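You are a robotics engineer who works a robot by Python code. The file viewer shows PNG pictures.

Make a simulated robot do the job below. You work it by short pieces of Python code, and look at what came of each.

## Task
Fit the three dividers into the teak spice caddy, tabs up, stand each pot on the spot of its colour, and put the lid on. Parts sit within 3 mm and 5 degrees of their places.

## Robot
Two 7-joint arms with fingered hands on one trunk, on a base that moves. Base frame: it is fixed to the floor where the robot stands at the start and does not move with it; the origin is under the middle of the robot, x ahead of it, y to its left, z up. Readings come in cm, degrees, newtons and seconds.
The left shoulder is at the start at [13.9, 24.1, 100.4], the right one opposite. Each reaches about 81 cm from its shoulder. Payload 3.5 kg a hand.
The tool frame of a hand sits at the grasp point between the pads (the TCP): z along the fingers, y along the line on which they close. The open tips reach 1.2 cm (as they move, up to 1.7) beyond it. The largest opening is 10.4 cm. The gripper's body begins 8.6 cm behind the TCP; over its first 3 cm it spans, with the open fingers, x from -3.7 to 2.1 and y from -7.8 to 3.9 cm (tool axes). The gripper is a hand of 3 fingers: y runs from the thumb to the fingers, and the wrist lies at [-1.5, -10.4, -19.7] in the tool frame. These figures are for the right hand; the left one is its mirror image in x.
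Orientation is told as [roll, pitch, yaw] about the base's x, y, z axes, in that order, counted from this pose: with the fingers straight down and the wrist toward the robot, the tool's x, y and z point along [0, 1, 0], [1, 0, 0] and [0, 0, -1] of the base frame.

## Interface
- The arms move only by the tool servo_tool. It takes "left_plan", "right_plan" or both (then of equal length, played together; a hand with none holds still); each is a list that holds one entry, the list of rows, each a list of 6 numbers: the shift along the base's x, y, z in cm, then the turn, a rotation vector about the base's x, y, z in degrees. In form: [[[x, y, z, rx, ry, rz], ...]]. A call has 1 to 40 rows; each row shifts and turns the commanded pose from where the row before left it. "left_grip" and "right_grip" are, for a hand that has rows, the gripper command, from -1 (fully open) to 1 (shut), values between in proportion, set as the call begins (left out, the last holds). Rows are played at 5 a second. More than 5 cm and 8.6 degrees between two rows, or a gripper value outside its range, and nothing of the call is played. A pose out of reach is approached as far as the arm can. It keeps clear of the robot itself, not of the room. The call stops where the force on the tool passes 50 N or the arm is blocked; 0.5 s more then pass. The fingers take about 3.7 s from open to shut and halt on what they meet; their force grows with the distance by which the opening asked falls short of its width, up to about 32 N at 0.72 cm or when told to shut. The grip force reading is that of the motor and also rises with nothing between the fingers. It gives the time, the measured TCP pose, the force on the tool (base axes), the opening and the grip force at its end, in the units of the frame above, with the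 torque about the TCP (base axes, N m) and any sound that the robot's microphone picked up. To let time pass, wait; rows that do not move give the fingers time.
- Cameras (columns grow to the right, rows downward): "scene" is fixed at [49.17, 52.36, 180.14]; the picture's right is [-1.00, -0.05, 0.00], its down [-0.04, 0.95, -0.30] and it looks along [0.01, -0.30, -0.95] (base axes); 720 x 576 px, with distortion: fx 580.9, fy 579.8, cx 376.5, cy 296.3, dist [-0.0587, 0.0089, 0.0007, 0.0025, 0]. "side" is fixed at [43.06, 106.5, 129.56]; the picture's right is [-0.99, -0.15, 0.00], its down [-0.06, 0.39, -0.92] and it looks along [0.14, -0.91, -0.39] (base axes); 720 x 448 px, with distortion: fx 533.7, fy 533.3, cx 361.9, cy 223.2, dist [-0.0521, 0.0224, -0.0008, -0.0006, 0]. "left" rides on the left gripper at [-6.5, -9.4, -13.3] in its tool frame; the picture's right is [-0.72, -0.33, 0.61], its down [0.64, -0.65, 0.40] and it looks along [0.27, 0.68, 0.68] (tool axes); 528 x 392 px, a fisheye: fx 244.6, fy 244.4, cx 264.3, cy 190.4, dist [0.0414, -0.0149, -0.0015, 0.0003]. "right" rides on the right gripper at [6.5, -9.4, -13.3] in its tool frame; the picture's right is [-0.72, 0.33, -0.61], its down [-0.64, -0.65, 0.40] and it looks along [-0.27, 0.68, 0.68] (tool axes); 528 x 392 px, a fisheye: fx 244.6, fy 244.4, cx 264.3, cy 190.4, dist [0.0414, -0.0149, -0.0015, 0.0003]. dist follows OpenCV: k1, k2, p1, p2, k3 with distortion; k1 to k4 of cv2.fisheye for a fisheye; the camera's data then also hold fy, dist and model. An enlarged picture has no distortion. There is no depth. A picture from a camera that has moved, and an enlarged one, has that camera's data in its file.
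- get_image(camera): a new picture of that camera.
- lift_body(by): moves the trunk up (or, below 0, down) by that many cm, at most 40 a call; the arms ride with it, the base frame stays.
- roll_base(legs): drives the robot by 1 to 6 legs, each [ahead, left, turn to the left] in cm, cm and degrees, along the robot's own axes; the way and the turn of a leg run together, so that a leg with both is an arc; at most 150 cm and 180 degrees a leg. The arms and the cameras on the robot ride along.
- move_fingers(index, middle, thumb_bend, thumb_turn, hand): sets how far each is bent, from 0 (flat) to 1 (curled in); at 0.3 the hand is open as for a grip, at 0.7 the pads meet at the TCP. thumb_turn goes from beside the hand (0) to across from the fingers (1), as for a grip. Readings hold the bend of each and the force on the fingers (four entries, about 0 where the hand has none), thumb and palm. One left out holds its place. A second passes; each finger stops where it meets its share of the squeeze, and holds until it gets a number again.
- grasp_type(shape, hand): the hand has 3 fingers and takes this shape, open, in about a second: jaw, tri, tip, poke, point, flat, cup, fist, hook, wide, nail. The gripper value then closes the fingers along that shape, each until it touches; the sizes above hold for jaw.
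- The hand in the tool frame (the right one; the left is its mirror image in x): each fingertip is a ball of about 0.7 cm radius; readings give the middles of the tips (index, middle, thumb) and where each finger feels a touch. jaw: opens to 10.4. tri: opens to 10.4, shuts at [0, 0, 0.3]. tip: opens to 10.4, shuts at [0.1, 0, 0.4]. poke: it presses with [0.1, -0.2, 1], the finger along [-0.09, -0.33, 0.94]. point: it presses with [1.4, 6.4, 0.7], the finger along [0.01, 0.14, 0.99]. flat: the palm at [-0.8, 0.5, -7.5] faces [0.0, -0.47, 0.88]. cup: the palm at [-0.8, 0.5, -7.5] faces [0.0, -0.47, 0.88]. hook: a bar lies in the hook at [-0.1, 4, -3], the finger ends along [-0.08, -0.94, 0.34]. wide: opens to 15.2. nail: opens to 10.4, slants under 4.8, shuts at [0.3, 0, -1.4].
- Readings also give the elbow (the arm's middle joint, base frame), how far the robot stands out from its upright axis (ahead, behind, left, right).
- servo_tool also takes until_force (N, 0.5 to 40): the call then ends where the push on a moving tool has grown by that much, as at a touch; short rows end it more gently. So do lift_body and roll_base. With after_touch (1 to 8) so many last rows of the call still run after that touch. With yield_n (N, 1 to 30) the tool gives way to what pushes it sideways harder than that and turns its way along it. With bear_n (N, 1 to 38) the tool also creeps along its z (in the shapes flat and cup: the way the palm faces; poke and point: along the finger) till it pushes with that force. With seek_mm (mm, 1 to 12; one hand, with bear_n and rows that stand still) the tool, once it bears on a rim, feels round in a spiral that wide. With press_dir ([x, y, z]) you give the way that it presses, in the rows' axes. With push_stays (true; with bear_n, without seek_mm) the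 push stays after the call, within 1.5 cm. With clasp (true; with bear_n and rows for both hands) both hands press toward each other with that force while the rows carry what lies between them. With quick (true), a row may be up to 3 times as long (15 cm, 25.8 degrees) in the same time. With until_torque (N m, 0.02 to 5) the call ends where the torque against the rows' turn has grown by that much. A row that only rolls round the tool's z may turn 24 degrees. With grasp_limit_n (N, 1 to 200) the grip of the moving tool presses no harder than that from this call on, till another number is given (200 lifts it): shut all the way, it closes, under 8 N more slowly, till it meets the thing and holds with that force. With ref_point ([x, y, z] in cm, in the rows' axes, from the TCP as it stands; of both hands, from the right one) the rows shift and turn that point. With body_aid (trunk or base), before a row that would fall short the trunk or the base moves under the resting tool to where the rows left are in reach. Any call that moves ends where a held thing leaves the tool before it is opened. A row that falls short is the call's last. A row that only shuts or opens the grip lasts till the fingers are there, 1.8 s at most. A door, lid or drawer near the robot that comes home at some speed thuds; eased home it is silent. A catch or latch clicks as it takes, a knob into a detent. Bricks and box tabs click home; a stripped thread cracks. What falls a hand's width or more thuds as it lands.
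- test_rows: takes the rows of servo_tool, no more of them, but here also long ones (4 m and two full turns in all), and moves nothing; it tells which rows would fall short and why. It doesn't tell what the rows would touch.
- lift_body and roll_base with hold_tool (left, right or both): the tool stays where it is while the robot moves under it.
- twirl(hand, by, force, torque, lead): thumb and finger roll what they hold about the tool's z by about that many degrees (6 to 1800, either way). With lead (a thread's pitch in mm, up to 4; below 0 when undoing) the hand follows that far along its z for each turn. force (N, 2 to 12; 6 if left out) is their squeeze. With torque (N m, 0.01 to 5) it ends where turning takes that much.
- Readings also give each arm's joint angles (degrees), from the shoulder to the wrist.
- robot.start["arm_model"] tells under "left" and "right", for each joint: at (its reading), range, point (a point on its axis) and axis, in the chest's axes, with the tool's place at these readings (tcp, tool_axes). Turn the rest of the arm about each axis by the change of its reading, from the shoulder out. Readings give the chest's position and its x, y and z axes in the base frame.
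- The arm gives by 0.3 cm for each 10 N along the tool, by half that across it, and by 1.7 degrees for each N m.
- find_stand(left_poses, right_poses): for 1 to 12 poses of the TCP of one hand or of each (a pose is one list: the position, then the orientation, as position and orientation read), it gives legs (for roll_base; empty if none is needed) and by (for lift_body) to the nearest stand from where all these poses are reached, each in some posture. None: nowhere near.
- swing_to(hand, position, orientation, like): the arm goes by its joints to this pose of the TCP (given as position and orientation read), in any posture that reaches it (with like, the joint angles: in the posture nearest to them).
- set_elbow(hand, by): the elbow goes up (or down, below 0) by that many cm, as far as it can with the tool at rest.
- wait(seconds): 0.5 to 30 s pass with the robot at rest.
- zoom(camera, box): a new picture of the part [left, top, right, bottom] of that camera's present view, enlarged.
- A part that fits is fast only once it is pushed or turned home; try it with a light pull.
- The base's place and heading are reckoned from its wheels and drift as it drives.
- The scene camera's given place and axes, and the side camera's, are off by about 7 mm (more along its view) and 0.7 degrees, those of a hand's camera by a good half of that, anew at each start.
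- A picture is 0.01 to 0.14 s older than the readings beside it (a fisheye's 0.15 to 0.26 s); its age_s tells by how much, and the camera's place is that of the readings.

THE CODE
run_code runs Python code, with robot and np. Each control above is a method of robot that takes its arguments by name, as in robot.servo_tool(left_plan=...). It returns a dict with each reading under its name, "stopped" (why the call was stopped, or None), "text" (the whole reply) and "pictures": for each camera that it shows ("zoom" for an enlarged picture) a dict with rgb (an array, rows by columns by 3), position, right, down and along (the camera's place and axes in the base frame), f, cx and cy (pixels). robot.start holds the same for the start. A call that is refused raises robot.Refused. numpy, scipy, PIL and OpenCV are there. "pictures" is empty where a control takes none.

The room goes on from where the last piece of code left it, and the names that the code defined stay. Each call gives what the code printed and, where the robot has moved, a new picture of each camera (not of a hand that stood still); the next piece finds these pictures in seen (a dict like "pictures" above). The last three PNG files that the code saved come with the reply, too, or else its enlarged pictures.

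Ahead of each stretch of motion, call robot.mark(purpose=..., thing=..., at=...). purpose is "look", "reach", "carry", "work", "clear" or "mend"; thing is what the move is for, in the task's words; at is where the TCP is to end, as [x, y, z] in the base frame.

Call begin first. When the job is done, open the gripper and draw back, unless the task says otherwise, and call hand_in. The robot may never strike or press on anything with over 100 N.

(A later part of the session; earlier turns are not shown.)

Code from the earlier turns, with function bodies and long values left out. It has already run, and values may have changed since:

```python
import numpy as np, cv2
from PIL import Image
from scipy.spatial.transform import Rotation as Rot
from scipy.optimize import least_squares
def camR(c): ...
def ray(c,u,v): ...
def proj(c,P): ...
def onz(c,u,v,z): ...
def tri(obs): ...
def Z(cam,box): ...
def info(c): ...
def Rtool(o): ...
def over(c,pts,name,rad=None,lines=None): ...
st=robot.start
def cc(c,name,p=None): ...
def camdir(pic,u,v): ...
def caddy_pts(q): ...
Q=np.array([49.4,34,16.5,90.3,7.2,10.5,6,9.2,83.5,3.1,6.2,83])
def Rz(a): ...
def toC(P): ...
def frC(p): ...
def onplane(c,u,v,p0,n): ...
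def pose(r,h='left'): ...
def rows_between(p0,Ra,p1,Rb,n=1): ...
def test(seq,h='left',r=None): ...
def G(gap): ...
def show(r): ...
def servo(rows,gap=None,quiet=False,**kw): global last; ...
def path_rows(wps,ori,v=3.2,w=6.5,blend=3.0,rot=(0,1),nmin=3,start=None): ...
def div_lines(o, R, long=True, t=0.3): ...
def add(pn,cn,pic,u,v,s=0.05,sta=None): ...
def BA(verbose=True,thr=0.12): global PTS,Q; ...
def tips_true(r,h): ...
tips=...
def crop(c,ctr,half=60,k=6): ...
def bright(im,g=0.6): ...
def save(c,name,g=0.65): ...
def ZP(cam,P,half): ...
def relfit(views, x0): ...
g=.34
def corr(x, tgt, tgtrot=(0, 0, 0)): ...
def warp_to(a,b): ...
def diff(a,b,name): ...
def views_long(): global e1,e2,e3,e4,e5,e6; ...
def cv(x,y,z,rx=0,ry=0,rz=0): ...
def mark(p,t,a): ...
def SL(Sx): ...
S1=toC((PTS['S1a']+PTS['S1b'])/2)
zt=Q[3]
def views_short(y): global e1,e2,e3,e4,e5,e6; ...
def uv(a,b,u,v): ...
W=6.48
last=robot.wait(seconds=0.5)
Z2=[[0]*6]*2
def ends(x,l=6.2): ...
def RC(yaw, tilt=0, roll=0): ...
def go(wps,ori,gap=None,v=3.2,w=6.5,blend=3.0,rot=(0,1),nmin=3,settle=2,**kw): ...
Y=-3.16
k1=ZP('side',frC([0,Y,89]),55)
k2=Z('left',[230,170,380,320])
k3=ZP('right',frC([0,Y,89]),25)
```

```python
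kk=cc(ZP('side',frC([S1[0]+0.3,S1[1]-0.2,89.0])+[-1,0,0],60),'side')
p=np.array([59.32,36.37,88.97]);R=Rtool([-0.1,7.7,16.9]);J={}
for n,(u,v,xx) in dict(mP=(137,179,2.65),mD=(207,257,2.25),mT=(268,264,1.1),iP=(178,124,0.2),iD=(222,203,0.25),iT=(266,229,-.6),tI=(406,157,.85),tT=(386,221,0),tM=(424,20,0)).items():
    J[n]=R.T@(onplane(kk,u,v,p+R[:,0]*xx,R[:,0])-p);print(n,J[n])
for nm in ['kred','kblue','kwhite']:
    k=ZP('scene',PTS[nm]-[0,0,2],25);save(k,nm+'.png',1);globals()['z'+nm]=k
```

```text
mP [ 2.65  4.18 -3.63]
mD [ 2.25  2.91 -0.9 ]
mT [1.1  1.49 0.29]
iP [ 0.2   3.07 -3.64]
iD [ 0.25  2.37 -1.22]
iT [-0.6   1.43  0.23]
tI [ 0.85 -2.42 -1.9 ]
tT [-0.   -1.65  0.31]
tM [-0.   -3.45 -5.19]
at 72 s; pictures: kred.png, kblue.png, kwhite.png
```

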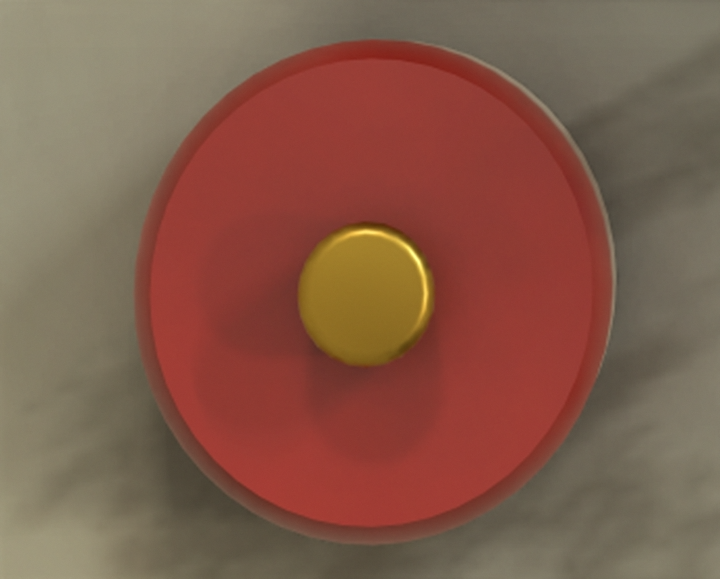

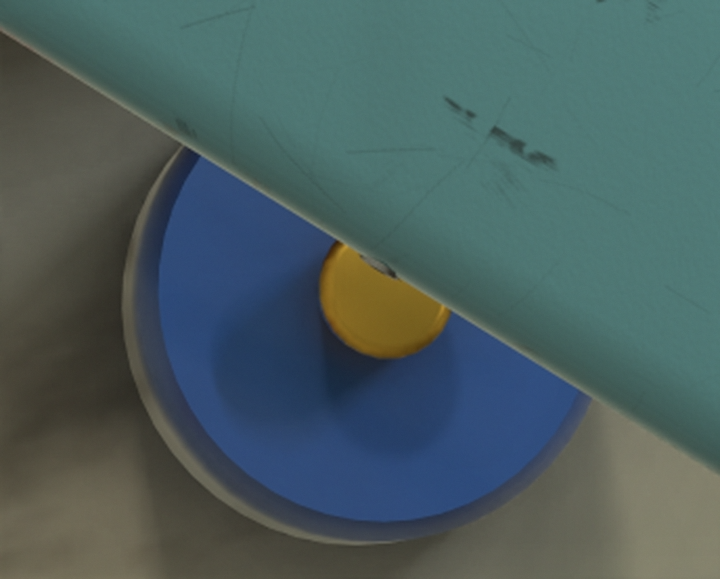

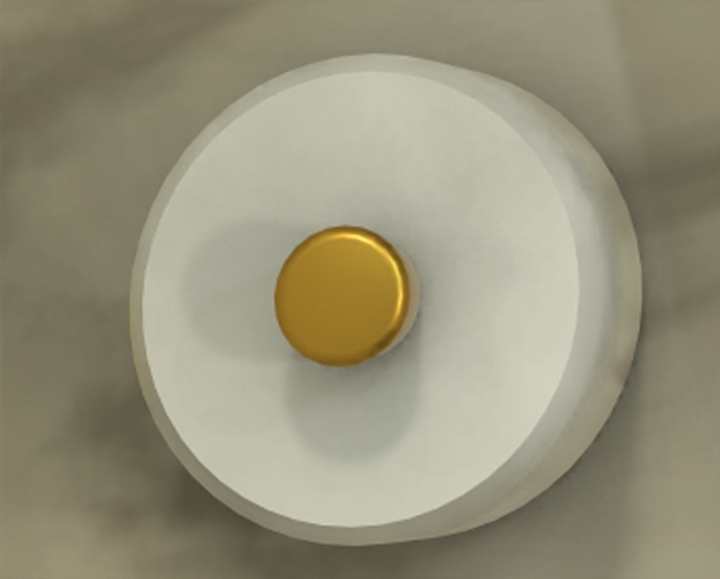

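```python
def hand_model(g):
    e=(g-1.57); S=[]
    def cap(a,b,r): 
        for t in np.linspace(0,1,6): S.append(np.r_[np.array(a)*(1-t)+np.array(b)*t,r])
    def disc(c,r,hw):
        for s in(-hw,hw):
            for a in np.linspace(0,2*np.pi,16,endpoint=False): S.append(np.r_[np.array(c)+[s,r*np.cos(a),r*np.sin(a)],0])
    mT=[1.1,1.52+.5*e,.36];mD=[1.45,2.91+.42*e,-.9];mP=[1.75,4.18+.26*e,-3.63]
    iT=[-.6,1.47+.5*e,.33];iD=[-.55,2.37+.42*e,-1.22];iP=[-.65,3.07+.26*e,-3.64]
    tT=[0,-1.62-.5*e,.3];tI=[0,-2.42-.35*e,-1.9];tM=[0,-3.45-.1*e,-5.19]
    cap(mT,mD,.72);cap(mD,mP,.8);cap(iT,iD,.72);cap(iD,iP,.8);cap(tT,tI,.76);cap(tI,tM,.9)
    disc(mD,.7,.8);disc(iD,.7,.8);disc(tI,.83,.85);disc(mP,.83,.9)
    return np.array(S)
def boxd(P,lo,hi):
    c=(np.array(lo)+hi)/2;h=(np.array(hi)-lo)/2;q=np.abs(P-c)-h
    return np.linalg.norm(np.maximum(q,0),axis=1)+np.minimum(q.max(1),0)
def clear(cell,yaw,tilt,g=1.75,z=88.52):
    S=hand_model(g);R=Rz(-Q[2])@RC(yaw,tilt);t=np.array([cell[0],cell[1],z+0.022*tilt])-(R@[0.25,0.1,0.3])*[1,1,0]
    P=S[:,:3]@R.T+t;A=np.abs(P)
    dw=np.minimum(boxd(A,[5.96,-20,80],[7.25,20,90]),boxd(A,[-20,9.16,80],[20,10.5,90]))-S[:,3]
    dt=np.min([boxd(A,[-1,2.86,80],[1.5,3.46,88.67]),boxd(A,[-1,2.86,80],[1.8,3.46,88.1]),boxd(A,[-1,-1,80],[.3,1.5,88.67]),boxd(A,[-1,-1,80],[.3,1.8,88.1])],0)-S[:,3]
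    return dw.min(),dt.min()
CELL={'white':(3.15,-6.33),'red':(3.15,0),'yellow':(3.15,6.33),'blue':(-3.15,-6.33),'black':(-3.15,0),'green':(-3.15,6.33)}
for n,c in CELL.items():
    for tilt in (0,4):
        print(n,tilt,' '.join(f'{y}:{clear(c,y,tilt)[0]:.2f}/{clear(c,y,tilt)[1]:.2f}' for y in range(-180,180,10) if min(clear(c,y,tilt))>-0.3))
```

```text
white 0 -160:-0.28/1.85 60:-0.27/0.99 110:-0.26/0.14 120:-0.17/0.29 130:-0.07/0.59 140:-0.17/0.53 150:-0.29/0.50
white 4 -180:-0.20/1.30 -170:-0.13/1.57 60:-0.15/0.99 70:-0.13/0.63 80:-0.19/0.14 90:-0.18/-0.04 100:-0.11/-0.15 110:-0.00/0.00 120:0.11/0.15 130:0.13/0.49 140:-0.04/0.43 150:-0.07/0.38 160:-0.15/0.56 170:-0.21/0.89
red 0 -160:-0.27/0.05 -150:-0.17/0.04 -140:-0.00/-0.02 -130:0.22/0.21 -120:0.62/0.40 -110:1.11/0.62 -100:1.22/0.52 -90:0.75/0.49 -80:0.22/0.59 -70:-0.30/0.49 60:-0.10/0.52 70:0.26/0.64 80:0.71/0.17 90:1.20/0.04 100:1.15/-0.02 110:0.64/0.14 120:0.21/0.05 130:-0.07/-0.14 140:-0.17/-0.27
red 4 -180:-0.20/-0.29 -170:-0.13/-0.14 -160:-0.02/-0.04 -150:0.09/-0.09 -140:0.16/-0.15 -130:0.41/0.10 -120:0.78/0.30 -110:1.21/0.49 -100:1.23/0.42 -90:0.73/0.38 -80:0.16/0.61 60:-0.15/0.63 70:0.23/0.63 80:0.69/0.14 90:1.19/-0.05 100:1.20/-0.15 110:0.75/-0.01 120:0.36/-0.01 130:0.13/-0.24
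yellow 0 -160:-0.27/0.05 -150:-0.17/0.04 -140:-0.05/-0.02 -130:-0.17/0.22 -120:-0.27/0.40 -70:-0.30/0.86 150:-0.29/2.17
yellow 4 -180:-0.20/0.87 -170:-0.13/0.32 -160:-0.02/-0.04 -150:0.09/-0.08 -140:0.13/-0.15 -130:-0.02/0.10 -120:-0.07/0.30 -110:-0.13/0.50 -100:-0.19/0.43 -90:-0.18/0.38 -80:-0.11/0.61 150:-0.13/2.16 160:-0.15/1.82 170:-0.21/1.33
blue 0 -30:-0.29/2.17 20:-0.27/0.05 30:-0.17/0.04 40:-0.05/-0.02 50:-0.17/0.22 60:-0.27/0.40 110:-0.30/0.86
blue 4 -30:-0.13/2.16 -20:-0.15/1.82 -10:-0.21/1.33 0:-0.20/0.87 10:-0.13/0.32 20:-0.02/-0.04 30:0.09/-0.08 40:0.13/-0.15 50:-0.02/0.10 60:-0.07/0.30 70:-0.13/0.50 80:-0.19/0.43 90:-0.18/0.38 100:-0.11/0.61
black 0 -120:-0.10/0.52 -110:0.26/0.64 -100:0.71/0.17 -90:1.20/0.04 -80:1.15/-0.02 -70:0.64/0.14 -60:0.21/0.05 -50:-0.07/-0.14 -40:-0.17/-0.27 20:-0.27/0.05 30:-0.17/0.04 40:-0.00/-0.02 50:0.22/0.21 60:0.62/0.40 70:1.11/0.62 80:1.22/0.52 90:0.75/0.49 100:0.22/0.59 110:-0.30/0.49
black 4 -120:-0.15/0.63 -110:0.23/0.63 -100:0.69/0.14 -90:1.19/-0.05 -80:1.20/-0.15 -70:0.75/-0.01 -60:0.36/-0.01 -50:0.13/-0.24 0:-0.20/-0.29 10:-0.13/-0.14 20:-0.02/-0.04 30:0.09/-0.09 40:0.16/-0.15 50:0.41/0.10 60:0.78/0.30 70:1.21/0.49 80:1.23/0.42 90:0.73/0.38 100:0.16/0.61
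green 0 -120:-0.27/0.99 -70:-0.26/0.14 -60:-0.17/0.29 -50:-0.07/0.59 -40:-0.17/0.53 -30:-0.29/0.50 20:-0.28/1.85
green 4 -120:-0.15/0.99 -110:-0.13/0.63 -100:-0.19/0.14 -90:-0.18/-0.04 -80:-0.11/-0.15 -70:-0.00/0.00 -60:0.11/0.15 -50:0.13/0.49 -40:-0.04/0.43 -30:-0.07/0.38 -20:-0.15/0.56 -10:-0.21/0.89 0:-0.20/1.30 10:-0.13/1.57
at 72 s; pictures: none, as the robot has not moved
```

```python
def test(seq,r=None):
    p,R=pose(r or last);rows=[]
    for q,Rb in seq:
        rows+=rows_between(p,R,q,Rb);p,R=np.array(q,float),Rb
    t=robot.test_rows(left_plan=[rows]);print(t['text'].splitlines()[0])
def pk(n,z): return np.r_[PTS['k'+n][:2],z]
def cl(n,z): return frC([*CELL[n],z])
plan=[('black',-95,-105),('red',-90,-105),('yellow',-50,-133),('green',-50,-53),('blue',0,47),('white',47,120)]
seq=[]
for n,a,b in plan:
    seq+=[(pk(n,95),RC(a,3)),(pk(n,87.4),RC(a,3)),(pk(n,96),RC(a,3)),(cl(n,96),RC(b,3)),(cl(n,88.5),RC(b,3)),(cl(n,95),RC(b,3))]
test(seq)
for y in (-60,-40,-20): test([(pk('lid',97),RC(y)),(pk('lid',85.5),RC(y)),(pk('lid',95),RC(y)),(frC([0,0,95]),RC(y))])
test([(cl('white',96),RC(-170,3)),(cl('white',88.5),RC(-170,3)),(cl('white',96),RC(-230,3)),(cl('white',88.5),RC(-230,3))])
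```

```text
Traceback (most recent call last):
  File "code62", line 13, in <module>
    test(seq)
    ~~~~^^^^^
  File "code62", line 6, in test
    t=robot.test_rows(left_plan=[rows]);print(t['text'].splitlines()[0])
Refused: row 33 goes too far
at 72 s; pictures: scene, side
```

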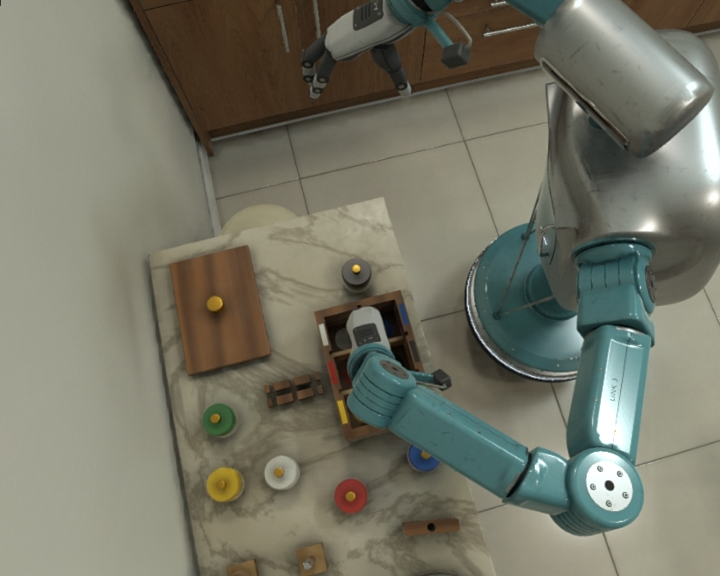

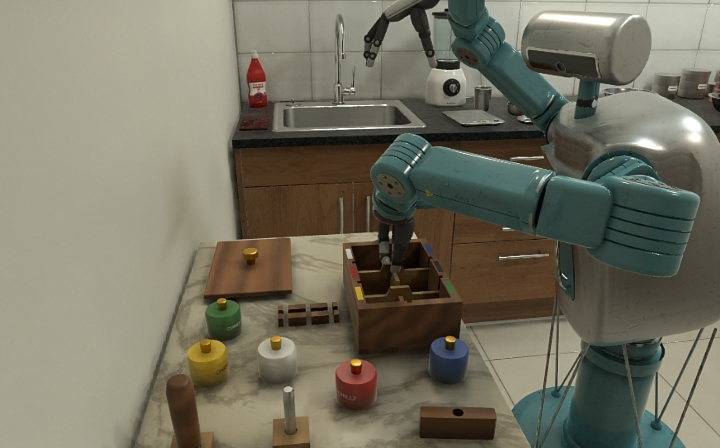

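```python
test(seq[:24]);test(seq[21:])
for y in (-60,-40,-20): test([(pk('lid',97),RC(y)),(pk('lid',85.5),RC(y)),(pk('lid',95),RC(y)),(frC([0,0,95]),RC(y))])
test([(cl('white',96),RC(-170,3)),(cl('white',88.5),RC(-170,3)),(cl('white',96),RC(-230,3)),(cl('white',88.5),RC(-230,3))])
```

```text
left hand would fall short: row 13, 14, 15, 16, 19, 20, 21 (row 13: joint 2 at its end (1 is at the shoulder); short by 9.4 cm and 19.0 degrees; another posture of the arm reaches the last pose; with body_aid the robot looks for a place from which the rows are in reach)
left hand would fall short: row 13, 14, 15 (row 13: joint 2, 6 at its end (1 is at the shoulder); short by 6.2 cm and 18.0 degrees; another posture of the arm reaches the last pose; with body_aid the robot looks for a place from which the rows are in reach)
left hand would fall short: row 1, 2, 3 (row 1: joint 2 at its end (1 is at the shoulder); short by 5.1 cm and 5.0 degrees; another posture of the arm reaches the last pose; with body_aid the robot looks for a place from which the rows are in reach)
left hand would fall short: row 1, 2, 3 (row 1: joint 2 at its end (1 is at the shoulder); short by 3.1 cm and 5.0 degrees; another posture of the arm reaches the last pose; with body_aid the robot looks for a place from which the rows are in reach)
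left hand would fall short: row 1, 2, 3 (row 1: joint 2 at its end (1 is at the shoulder); short by 2.3 cm and 6.0 degrees; another posture of the arm reaches the last pose; with body_aid the robot looks for a place from which the rows are in reach)
left hand would fall short: row 3, 4 (row 3: joint 2, 6 at its end (1 is at the shoulder); short by 4.3 cm and 34.0 degrees; another posture of the arm reaches the last pose; with body_aid the robot looks for a place from which the rows are in reach)
at 72 s; pictures: scene, side
```

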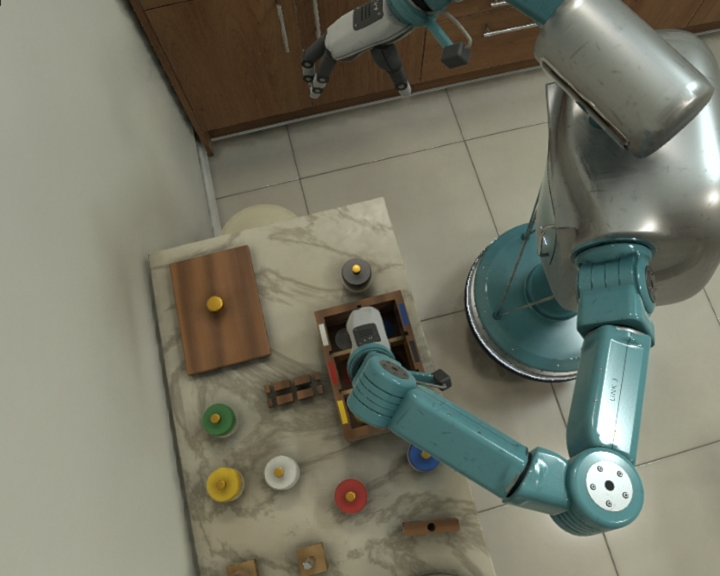

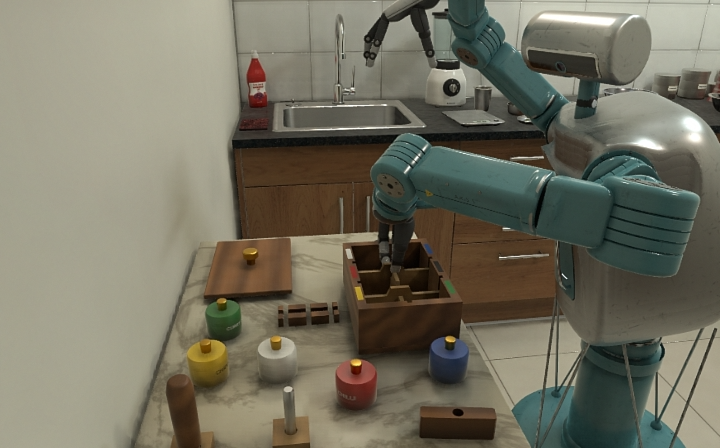

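```python
AM=st['arm_model']['left'];AP=np.array(AM['point']);AX=np.array(AM['axis']);AX/=np.linalg.norm(AX,axis=1)[:,None];A0=np.array(AM['at']);AR=np.array(AM['range'])
def rod(a,t):
    K=np.array([[0,-a[2],a[1]],[a[2],0,-a[0]],[-a[1],a[0],0]]);return np.eye(3)+np.sin(t)*K+(1-np.cos(t))*K@K
def fk(q,r=None,shift=(0,0,0)):
    r=r or last;R=np.eye(3);t=np.zeros(3);P=[]
    for i in range(7):
        P.append(R@AP[i]+t);Ri=rod(AX[i],np.radians(q[i]-A0[i]));t=R@(AP[i]-Ri@AP[i])+t;R=R@Ri
    Cx=np.array(r['chest axes']).T;c=np.array(r['chest position'])+shift
    return c+Cx@(R@AM['tcp']+t),Cx@R@np.array(AM['tool_axes']).T,c+np.array(P)@Cx.T
def ik(p,R,q0,shift=(0,0,0),m=2):
    def f(q):
        a,B,P=fk(q,shift=shift);return np.r_[a-p,np.degrees(Rot.from_matrix(B@R.T).as_rotvec())*.3,(q-q0)*.002,max(0,103-P[3][2])*.5]
    s=least_squares(f,np.clip(q0,AR[:,0]+m+.1,AR[:,1]-m-.1),bounds=(AR[:,0]+m,AR[:,1]-m));return s.x,np.linalg.norm(s.fun[:6])
q0=np.array(last['left_joint angles']);print(fk(q0)[0],last['left_position'])
qa=np.array([-10.,128,25,103,95,-54,30])
for sh in [(0,0,0),(6,0,0)]:
  print('shift',sh)
  for nm,P,ys in [('yellow',pk('yellow',93),range(-60,61,20)),('green',pk('green',93),range(-60,61,20)),('white',pk('white',94),range(-120,81,20)),('lid',pk('lid',85.6),range(-80,21,20)),('lid',pk('lid',90),range(-80,21,20)),('blue',pk('blue',87.3),range(-100,61,20)),('cwhite',cl('white',96),[-180,-170,60,70,90,100,110,120,130]),('cyel',cl('yellow',96),[-100,-120,-135]),('cblue',cl('blue',88.5),[30,47,60]),('cgreen',cl('green',88.5),[-53])]:
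    print(nm,[(y,round(float(ik(P,RC(y,3),qa+[0,0,0,0,0,0,np.clip(y,-120,100)],sh)[1]),1)) for y in ys])
```

```text
[49.63 30.55 88.84] [49.62, 30.68, 88.87]
shift (0, 0, 0)
yellow [(-60, 4.2), (-40, 2.2), (-20, 0.6), (0, 0.0), (20, 0.0), (40, 0.0), (60, 1.2)]
green [(-60, 2.2), (-40, 0.4), (-20, 0.0), (0, 0.0), (20, 0.0), (40, 0.5), (60, 2.2)]
white [(-120, 4.6), (-100, 3.1), (-80, 1.3), (-60, 0.0), (-40, 0.0), (-20, 0.0), (0, 0.0), (20, 0.0), (40, 0.0), (60, 0.0), (80, 0.0)]
lid [(-80, 3.8), (-60, 2.2), (-40, 1.4), (-20, 1.4), (0, 2.3), (20, 3.8)]
lid [(-80, 4.1), (-60, 2.6), (-40, 1.7), (-20, 1.7), (0, 2.6), (20, 4.1)]
blue [(-100, 0.0), (-80, 0.0), (-60, 0.0), (-40, 0.0), (-20, 0.0), (0, 0.0), (20, 0.0), (40, 0.0), (60, 0.0)]
cwhite [(-180, 0.8), (-170, 0.0), (60, 0.0), (70, 0.0), (90, 0.9), (100, 1.5), (110, 2.0), (120, 2.8), (130, 4.1)]
cyel [(-100, 0.0), (-120, 0.0), (-135, 0.0)]
cblue [(30, 0.0), (47, 0.0), (60, 0.0)]
cgreen [(-53, 0.1)]
shift (6, 0, 0)
yellow [(-60, 1.3), (-40, 0.0), (-20, 0.0), (0, 0.0), (20, 0.0), (40, 0.0), (60, 0.0)]
green [(-60, 0.0), (-40, 0.0), (-20, 0.0), (0, 0.0), (20, 0.0), (40, 0.0), (60, 0.0)]
white [(-120, 1.7), (-100, 0.2), (-80, 0.0), (-60, 0.0), (-40, 0.0), (-20, 0.0), (0, 0.0), (20, 0.0), (40, 0.0), (60, 0.0), (80, 0.0)]
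lid [(-80, 0.2), (-60, 0.0), (-40, 0.0), (-20, 0.0), (0, 0.0), (20, 0.9)]
lid [(-80, 0.5), (-60, 0.0), (-40, 0.0), (-20, 0.0), (0, 0.0), (20, 1.2)]
blue [(-100, 0.0), (-80, 0.0), (-60, 0.0), (-40, 0.0), (-20, 0.0), (0, 0.0), (20, 0.4), (40, 1.0), (60, 0.5)]
cwhite [(-180, 0.0), (-170, 0.0), (60, 0.0), (70, 0.0), (90, 0.0), (100, 0.0), (110, 0.9), (120, 2.5), (130, 4.1)]
cyel [(-100, 0.0), (-120, 0.0), (-135, 0.0)]
cblue [(30, 1.3), (47, 0.0), (60, 0.0)]
cgreen [(-53, 0.2)]
at 72 s; pictures: none, as the robot has not moved
```

```python
p=pose(last)[0]
mark('clear','second short divider',[p[0],p[1],93])
servo([cv(0,-0.05,0),cv(0,-0.1,0.05),cv(0,-0.05,0.2),cv(0,0,0.5)],gap=1.0,quiet=True)
KO=np.array([0.22,0.08,0.3])  # knob axis in the tool frame
def tcp_for(P,R,z): return np.r_[(np.array(P)-R@KO)[:2],z]
R=RC(-97,1);tg=tcp_for(PTS['kblack'],R,89.6);p=pose(last)[0]
mark('reach','black pot',[tg[0],tg[1],87.4])
go([[p[0],p[1],93],[tg[0],tg[1],93],tg],R,gap=2.7,blend=2,v=2.8)
def potlines(k,R=np.eye(3)):
    a=np.linspace(0,2*np.pi,40);c=lambda r,z:np.array(k)+np.c_[r*np.cos(a),r*np.sin(a),z+0*a]@R.T
    return [c(.66,0),c(2.38,-1.45),c(2.6,-5.0)]
k1=Z('side',[340,215,470,320]);over(cc(k1,'side'),tips(last,'left'),'a.png',.7,div_lines(frC([0,Y,87.39]),Rz(Q[2]),False))
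k2=Z('left',[230,170,380,320]);over(cc(k2,'left'),tips(last,'left'),'b.png',.7,potlines(PTS['kblack']))
print(tg)
```

```text
t 76.7 stopped: None
  position [52.28, 17.17, 89.48]
  orientation [-0.5, 1.0, -80.2]
  wrist_force [0.1, -0.2, -0.2]
  wrist_torque [0.02, -0.01, 0.0]
  finger_gap 2.65
  finger_force 0.0
  fingertips [[-0.57, 1.97, 0.39], [1.05, 2.0, 0.35], [0.0, -2.08, 0.32]]
  finger forces [0.0, 0.0, 0.0, 0.0, 0.1, 0.0]
  joint angles [-28.7, 130.9, 52.0, 106.3, 139.5, -51.5, -45.0]
  elbow [30.99, 45.35, 113.09]
 + left_mean force [-0.47, -0.2, -0.93]
 + right_mean force [0.26, 0.15, -0.31]
 + left joints allow a turn about the tool's z of [60.0, -40.0]
[52.36 17.32 89.6 ]
at 77 s; pictures: scene, left, side, a.png, b.png
```

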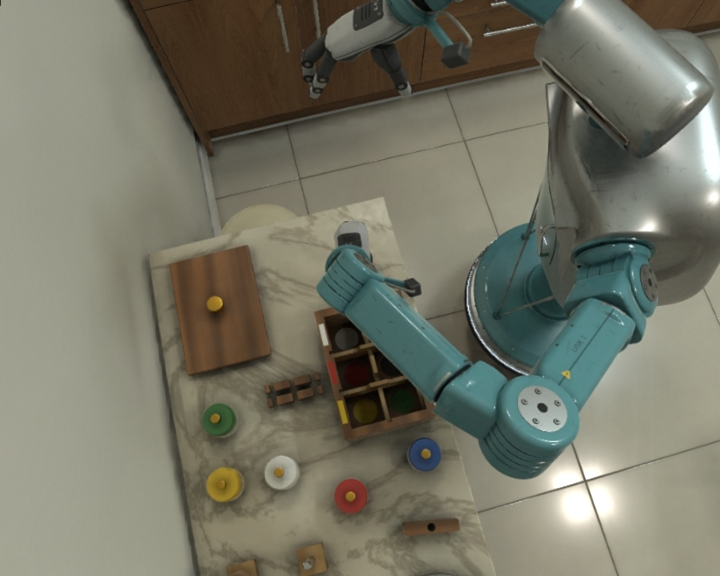

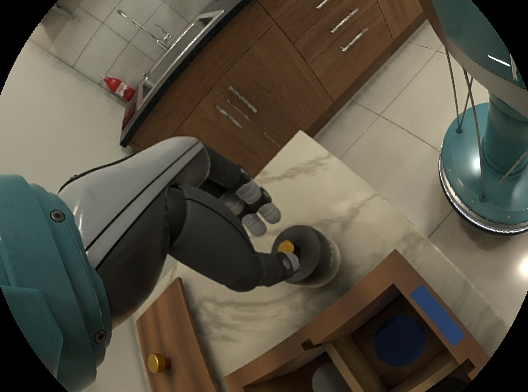

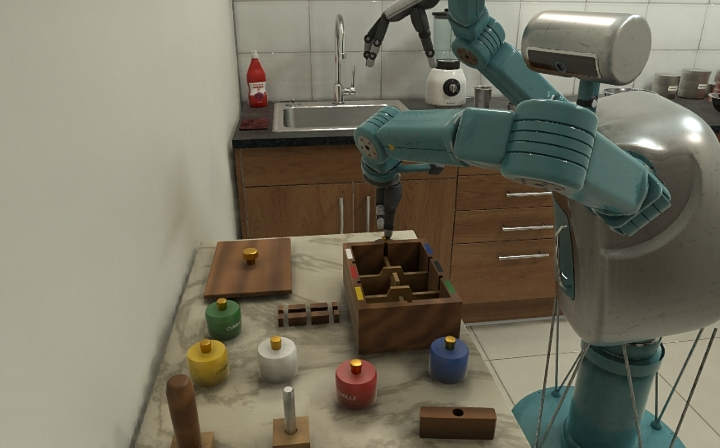

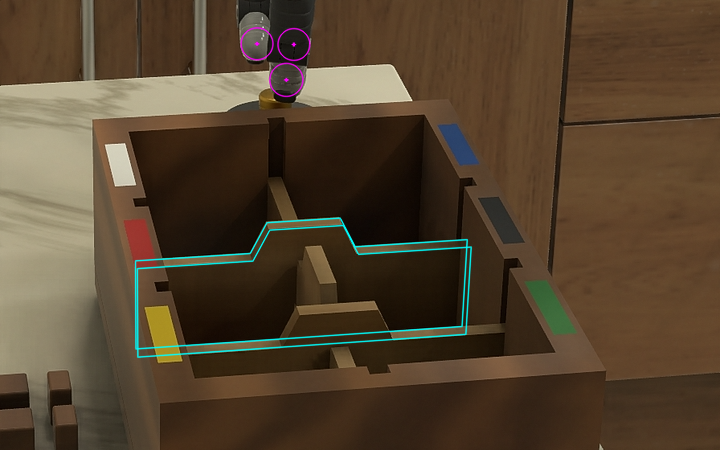

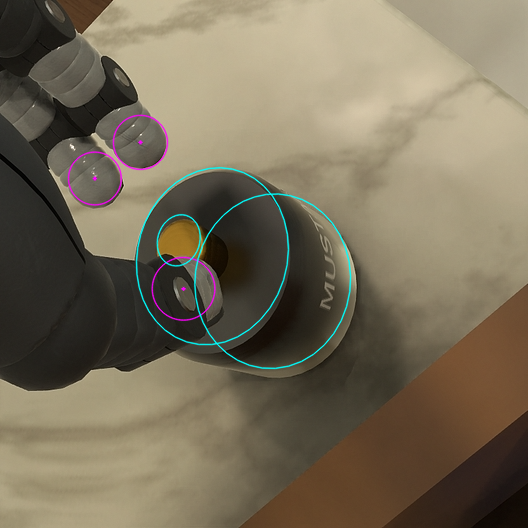

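```python
go([[52.34,17.3,87.4]],RC(-97,1),v=1.0,settle=0,quiet=True)
servo([[0]*6]*5,gap=0,grasp_limit_n=9)
def potviews(k):
    global k1,k2,k3
    k1=ZP('side',np.array(k)-[0,0,1.5],50);over(cc(k1,'side'),tips(last,'left'),'a.png',.7,potlines(k))
    k2=Z('left',[230,180,360,310]);k2b=dict(k2,rgb=bright(k2['rgb']));over(cc(k2b,'left'),tips(last,'left'),'b.png',.7,potlines(k))
    k3=ZP('scene',np.array(k)-[0,0,2.5],45);over(cc(k3,'scene'),[],'c.png',.7,potlines(k))
potviews(PTS['kblack'])
k3=ZP('right',PTS['kblack']-[0,0,1.5],22);over(cc(dict(k3,rgb=bright(k3['rgb'])),'right'),tips(last,'left'),'c.png',.7,potlines(PTS['kblack']))
```

```text
t 80.1 stopped: None
  position [52.36, 17.18, 87.37]
  orientation [0.1, 0.9, -80.8]
  wrist_force [-1.1, 0.7, -0.8]
  wrist_torque [0.03, 0.0, 0.01]
  finger_gap 0.8
  finger_force 6.2
  fingertips [[-0.6, 0.78, 0.25], [1.11, 0.92, 0.4], [0.01, -1.22, 0.29]]
  finger forces [3.0, 3.9, 0.1, 0.0, 5.1, 0.0]
  joint angles [-30.6, 130.5, 51.0, 107.6, 137.7, -48.8, -46.1]
  elbow [31.32, 45.53, 112.7]
 + left_mean force [-0.12, -0.19, 0.98]
 + left_touch [[-0.22, 0.22, 0.42], [0.83, 0.42, 0.36], [0.22, -0.67, 0.3]]
 + right_mean force [0.06, -0.06, -0.11]
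 + left joints allow a turn about the tool's z of [70.0, -40.0]
at 80 s; pictures: scene, left, side, a.png, b.png, c.png
```

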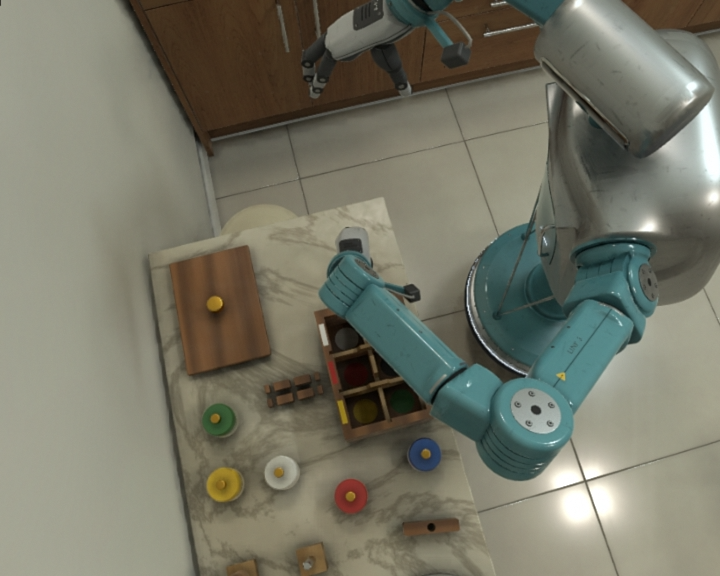

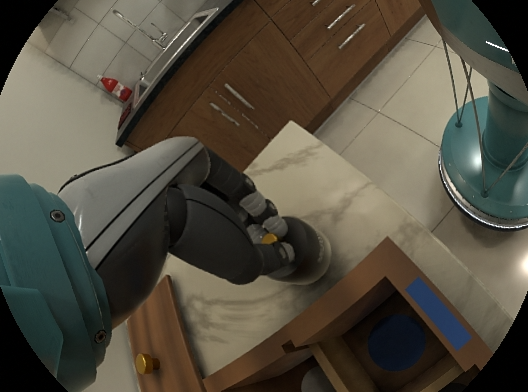

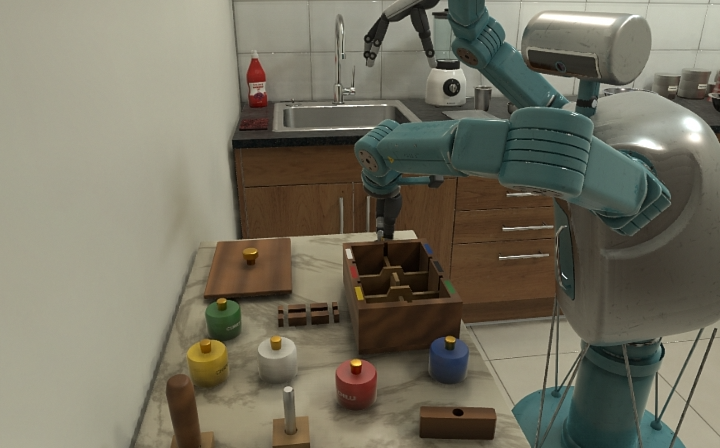

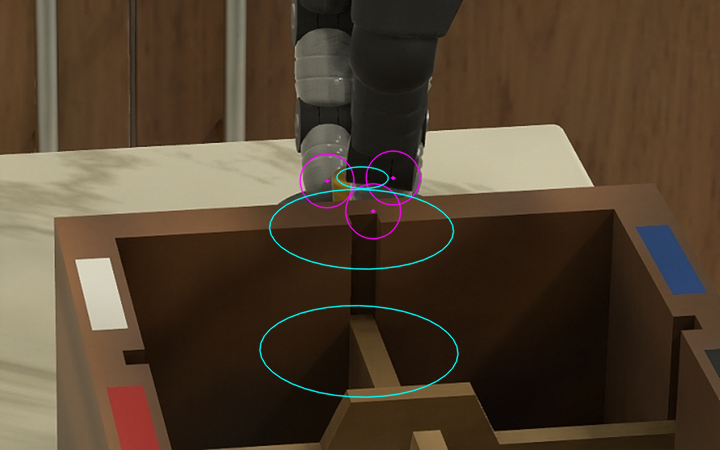

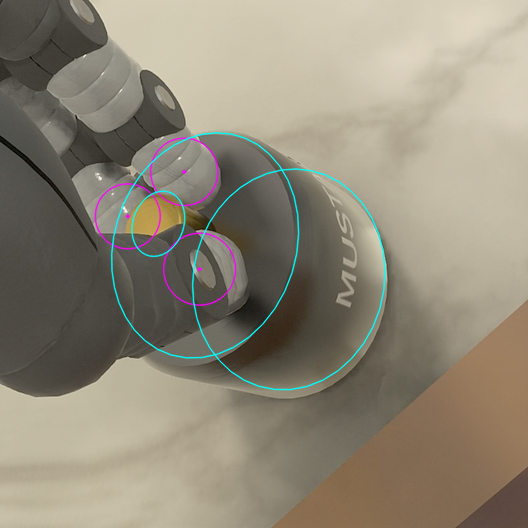

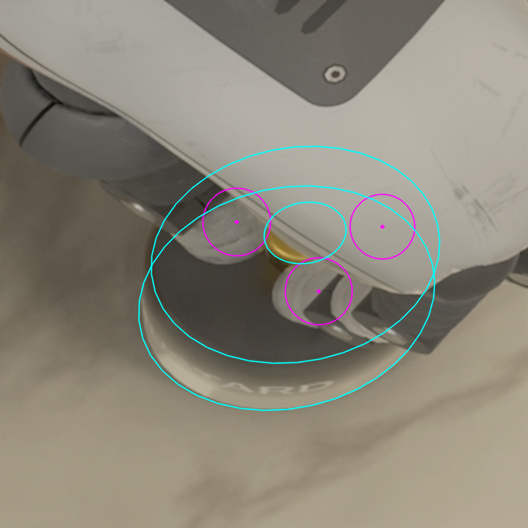

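```python
KO=np.array([0.28,-0.1,0.3])
def carry(n,yaw,tilt,zc=96.5,zh=95.45,**kw):
    p=pose(last)[0];R=RC(yaw,tilt);tg=tcp_for(cl(n,0),R,zh)
    mark('carry',n+' pot',[tg[0],tg[1],88.45])
    D=np.linalg.norm((tg-p)[:2]);f=3/(D+zc-p[2]+1)
    go([[p[0],p[1],zc],[tg[0],tg[1],zc],tg],R,blend=1.8,v=2.8,w=7.5,rot=(f,0.97),**kw)
    print('target',tg);potviews(cl(n,zh+0.28))
carry('black',-103,0)
```

```text
t 83.2 stopped: None
  position [45.63, 32.84, 95.57]
  orientation [0.2, 0.0, -85.8]
  wrist_force [0.7, 0.5, -0.6]
  wrist_torque [0.01, -0.01, 0.01]
  finger_gap 0.68
  finger_force 9.3
  fingertips [[-0.62, 0.58, 0.35], [1.11, 0.92, 0.4], [0.01, -1.22, 0.29]]
  finger forces [3.5, 4.7, 0.0, 0.0, 7.6, 0.1]
  joint angles [-14.0, 105.2, 52.3, 103.2, 138.4, -84.2, -57.8]
  elbow [20.71, 52.49, 108.04]
 + left_mean force [0.2, 0.0, -1.17]
 + left_touch [[-0.16, 0.26, 0.27], [0.77, 0.48, 0.32], [0.22, -0.78, 0.22]]
 + right_mean force [0.24, -0.12, -0.05]
 + left joints allow a turn about the tool's z of [120.0, -220.0]
target [45.7  32.7  95.45]
at 83 s; pictures: scene, left, side, a.png, b.png, c.png
```

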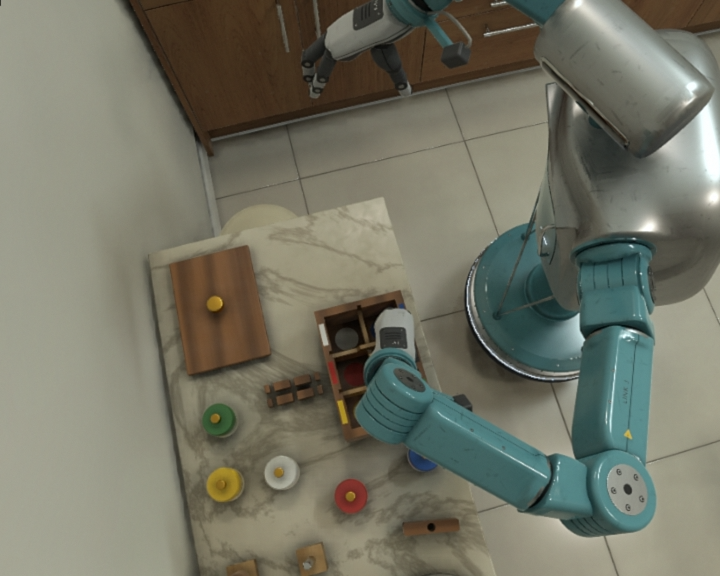

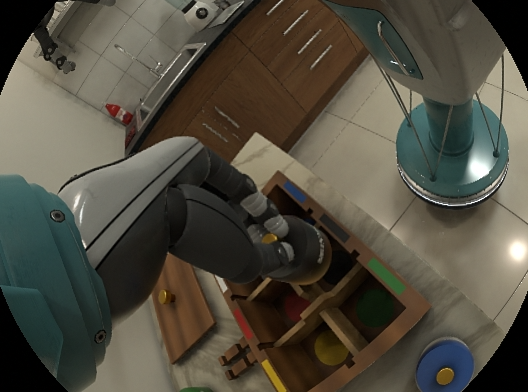

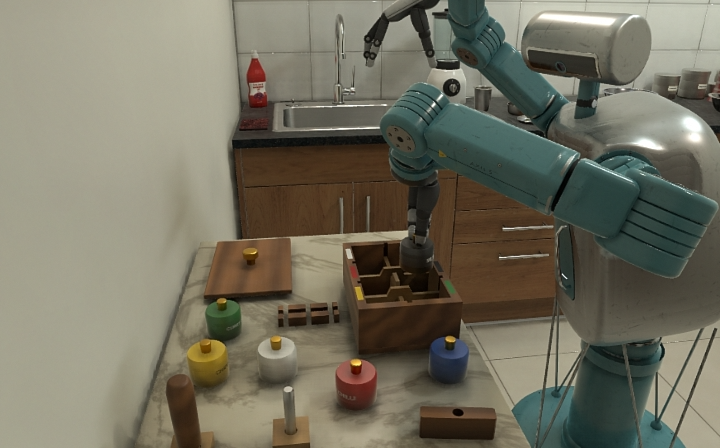

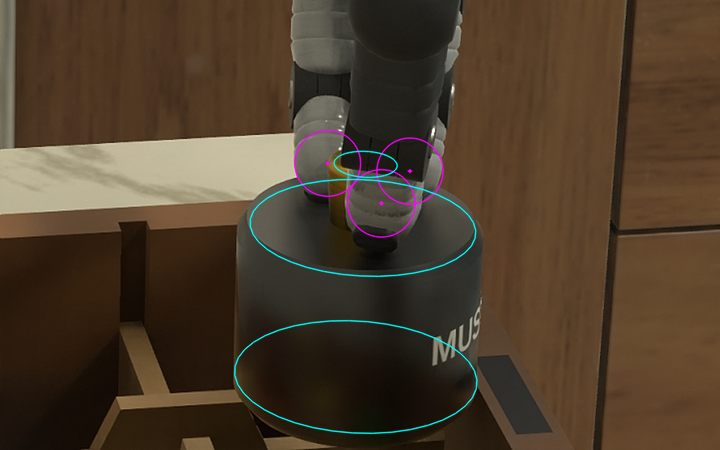

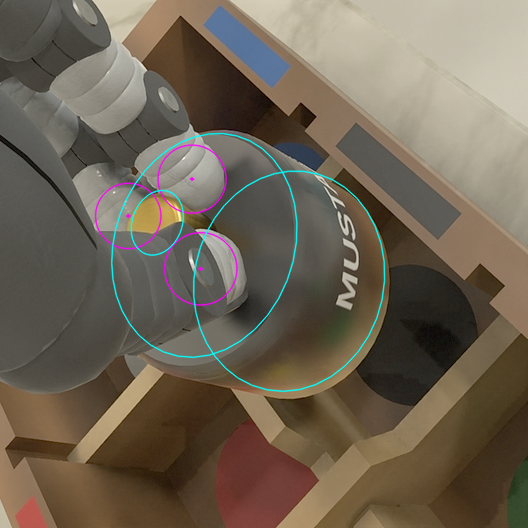

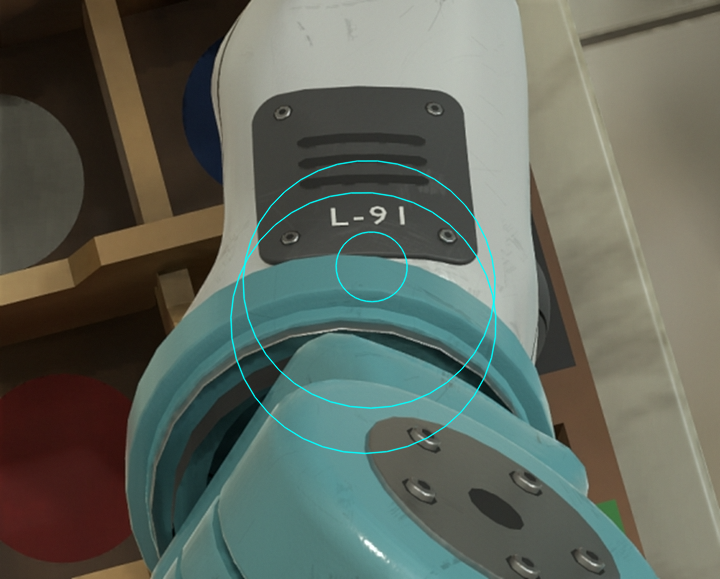

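```python
def potlines(k,R=np.eye(3)):
    a=np.linspace(0,2*np.pi,40);c=lambda r,z:np.array(k)+np.c_[r*np.cos(a),r*np.sin(a),z+0*a]@R.T
    return [c(.66,0),c(2.38,-1.45),c(2.6,-5.25)]
def cadlines():
    L=[np.array([frC([sx*a,sy*b,zt]) for sx,sy in[(1,1),(1,-1),(-1,-1),(-1,1),(1,1)]]) for a,b in[(Q[4],Q[5]),(Q[6],Q[7])]]
    for y in(3.16,-3.16): L+=[l[:6] for l in div_lines(frC([0,y,87.39]),Rz(Q[2]),False)]
    for sx in(1,-1):
        for y in(3.16,-3.16): L.append(np.array([frC([sx*a,y+b,zt]) for a,b in[(5.96,-g),(W,-g),(W,g),(5.96,g)]]))
    return L
def potviews(k,sc=True):
    global k1,k2,k3
    k1=ZP('side',np.array(k)-[0,0,2.5],60);over(cc(dict(k1,rgb=bright(k1['rgb'],.75)),'side'),[],'a.png',.7,potlines(k))
    k2=Z('left',[230,160,390,320]);over(cc(dict(k2,rgb=bright(k2['rgb'])),'left'),[],'b.png',.7,potlines(k)+cadlines())
    Image.open('b.png').resize((900,900),Image.LANCZOS).save('b.png')
    cam='scene' if sc else 'right'
    k3=ZP(cam,np.array(k)-[0,0,2.5],45 if sc else 22);over(cc(dict(k3,rgb=bright(k3['rgb'],.75)),cam),[],'c.png',.7,potlines(k))
potviews(cl('black',95.8),False)
```

```text
at 83 s; pictures: a.png, b.png, c.png
```

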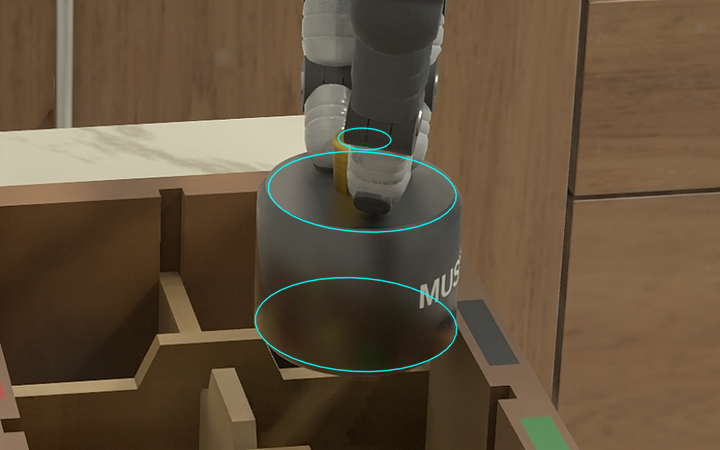

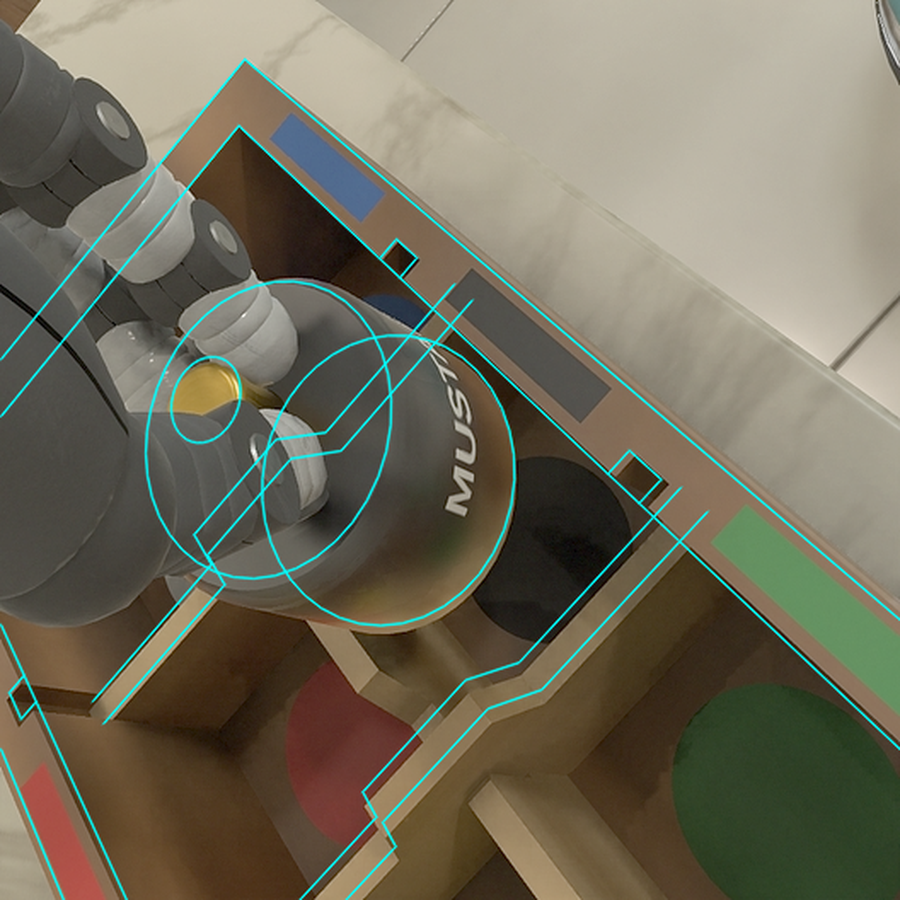

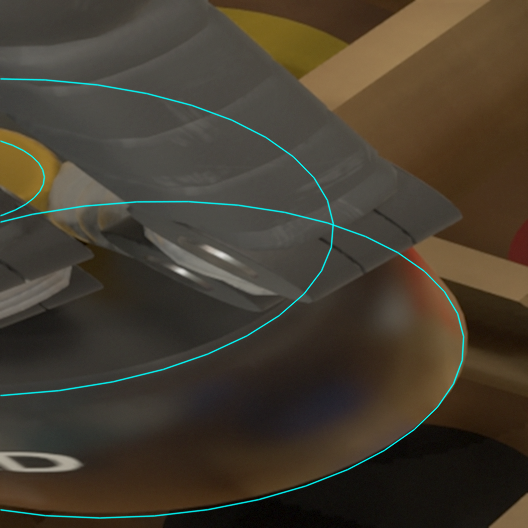

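```python
def lower(dx=0,dy=0,rx=0,ry=0,zend=88.45):
    z=pose(last)[0][2];D=z-zend-0.5;n=int(np.ceil((D-0.4)/0.5))
    servo([cv(dx/2,dy/2,-0.2,rx/2,ry/2)]*2+[cv(0,0,-(D-0.4)/n)]*n+[cv(0,0,-0.2)]*5,until_force=3)
    print(toC(last['left_position']))
lower(0,-0.05)
potviews(cl('black',88.72))
```

```text
t 87.3 stopped: stopped in row 18 (left hand): the force on the tool changed by as much as was asked; the commanded pose now lies on the row's line, as far along as the tool got
  position [45.8, 32.7, 88.7]
  orientation [0.2, 0.1, -85.8]
  wrist_force [-0.2, 0.4, 0.8]
  wrist_torque [0.01, -0.01, -0.01]
  finger_gap 0.51
  finger_force 8.3
  fingertips [[-0.55, 0.59, 0.41], [1.0, 0.79, 0.41], [-0.17, -1.29, 0.3]]
  finger forces [4.8, 6.5, 0.0, 0.0, 8.8, 0.0]
  joint angles [-18.7, 101.4, 47.4, 108.4, 133.2, -76.3, -61.7]
  elbow [20.48, 53.29, 105.41]
 + left_touch [[-0.2, 0.28, 0.32], [0.67, 0.49, 0.39], [0.06, -0.84, 0.35]]
 + left joints allow a turn about the tool's z of [130.0, -210.0]
 + stopped in row 18 (left hand) the force on the tool changed by as much as was asked; the commanded pose now lies on the row's line, as far along as the tool got
[-3.34 -0.06 88.7 ]
at 87 s; pictures: scene, left, side, a.png, b.png, c.png
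```

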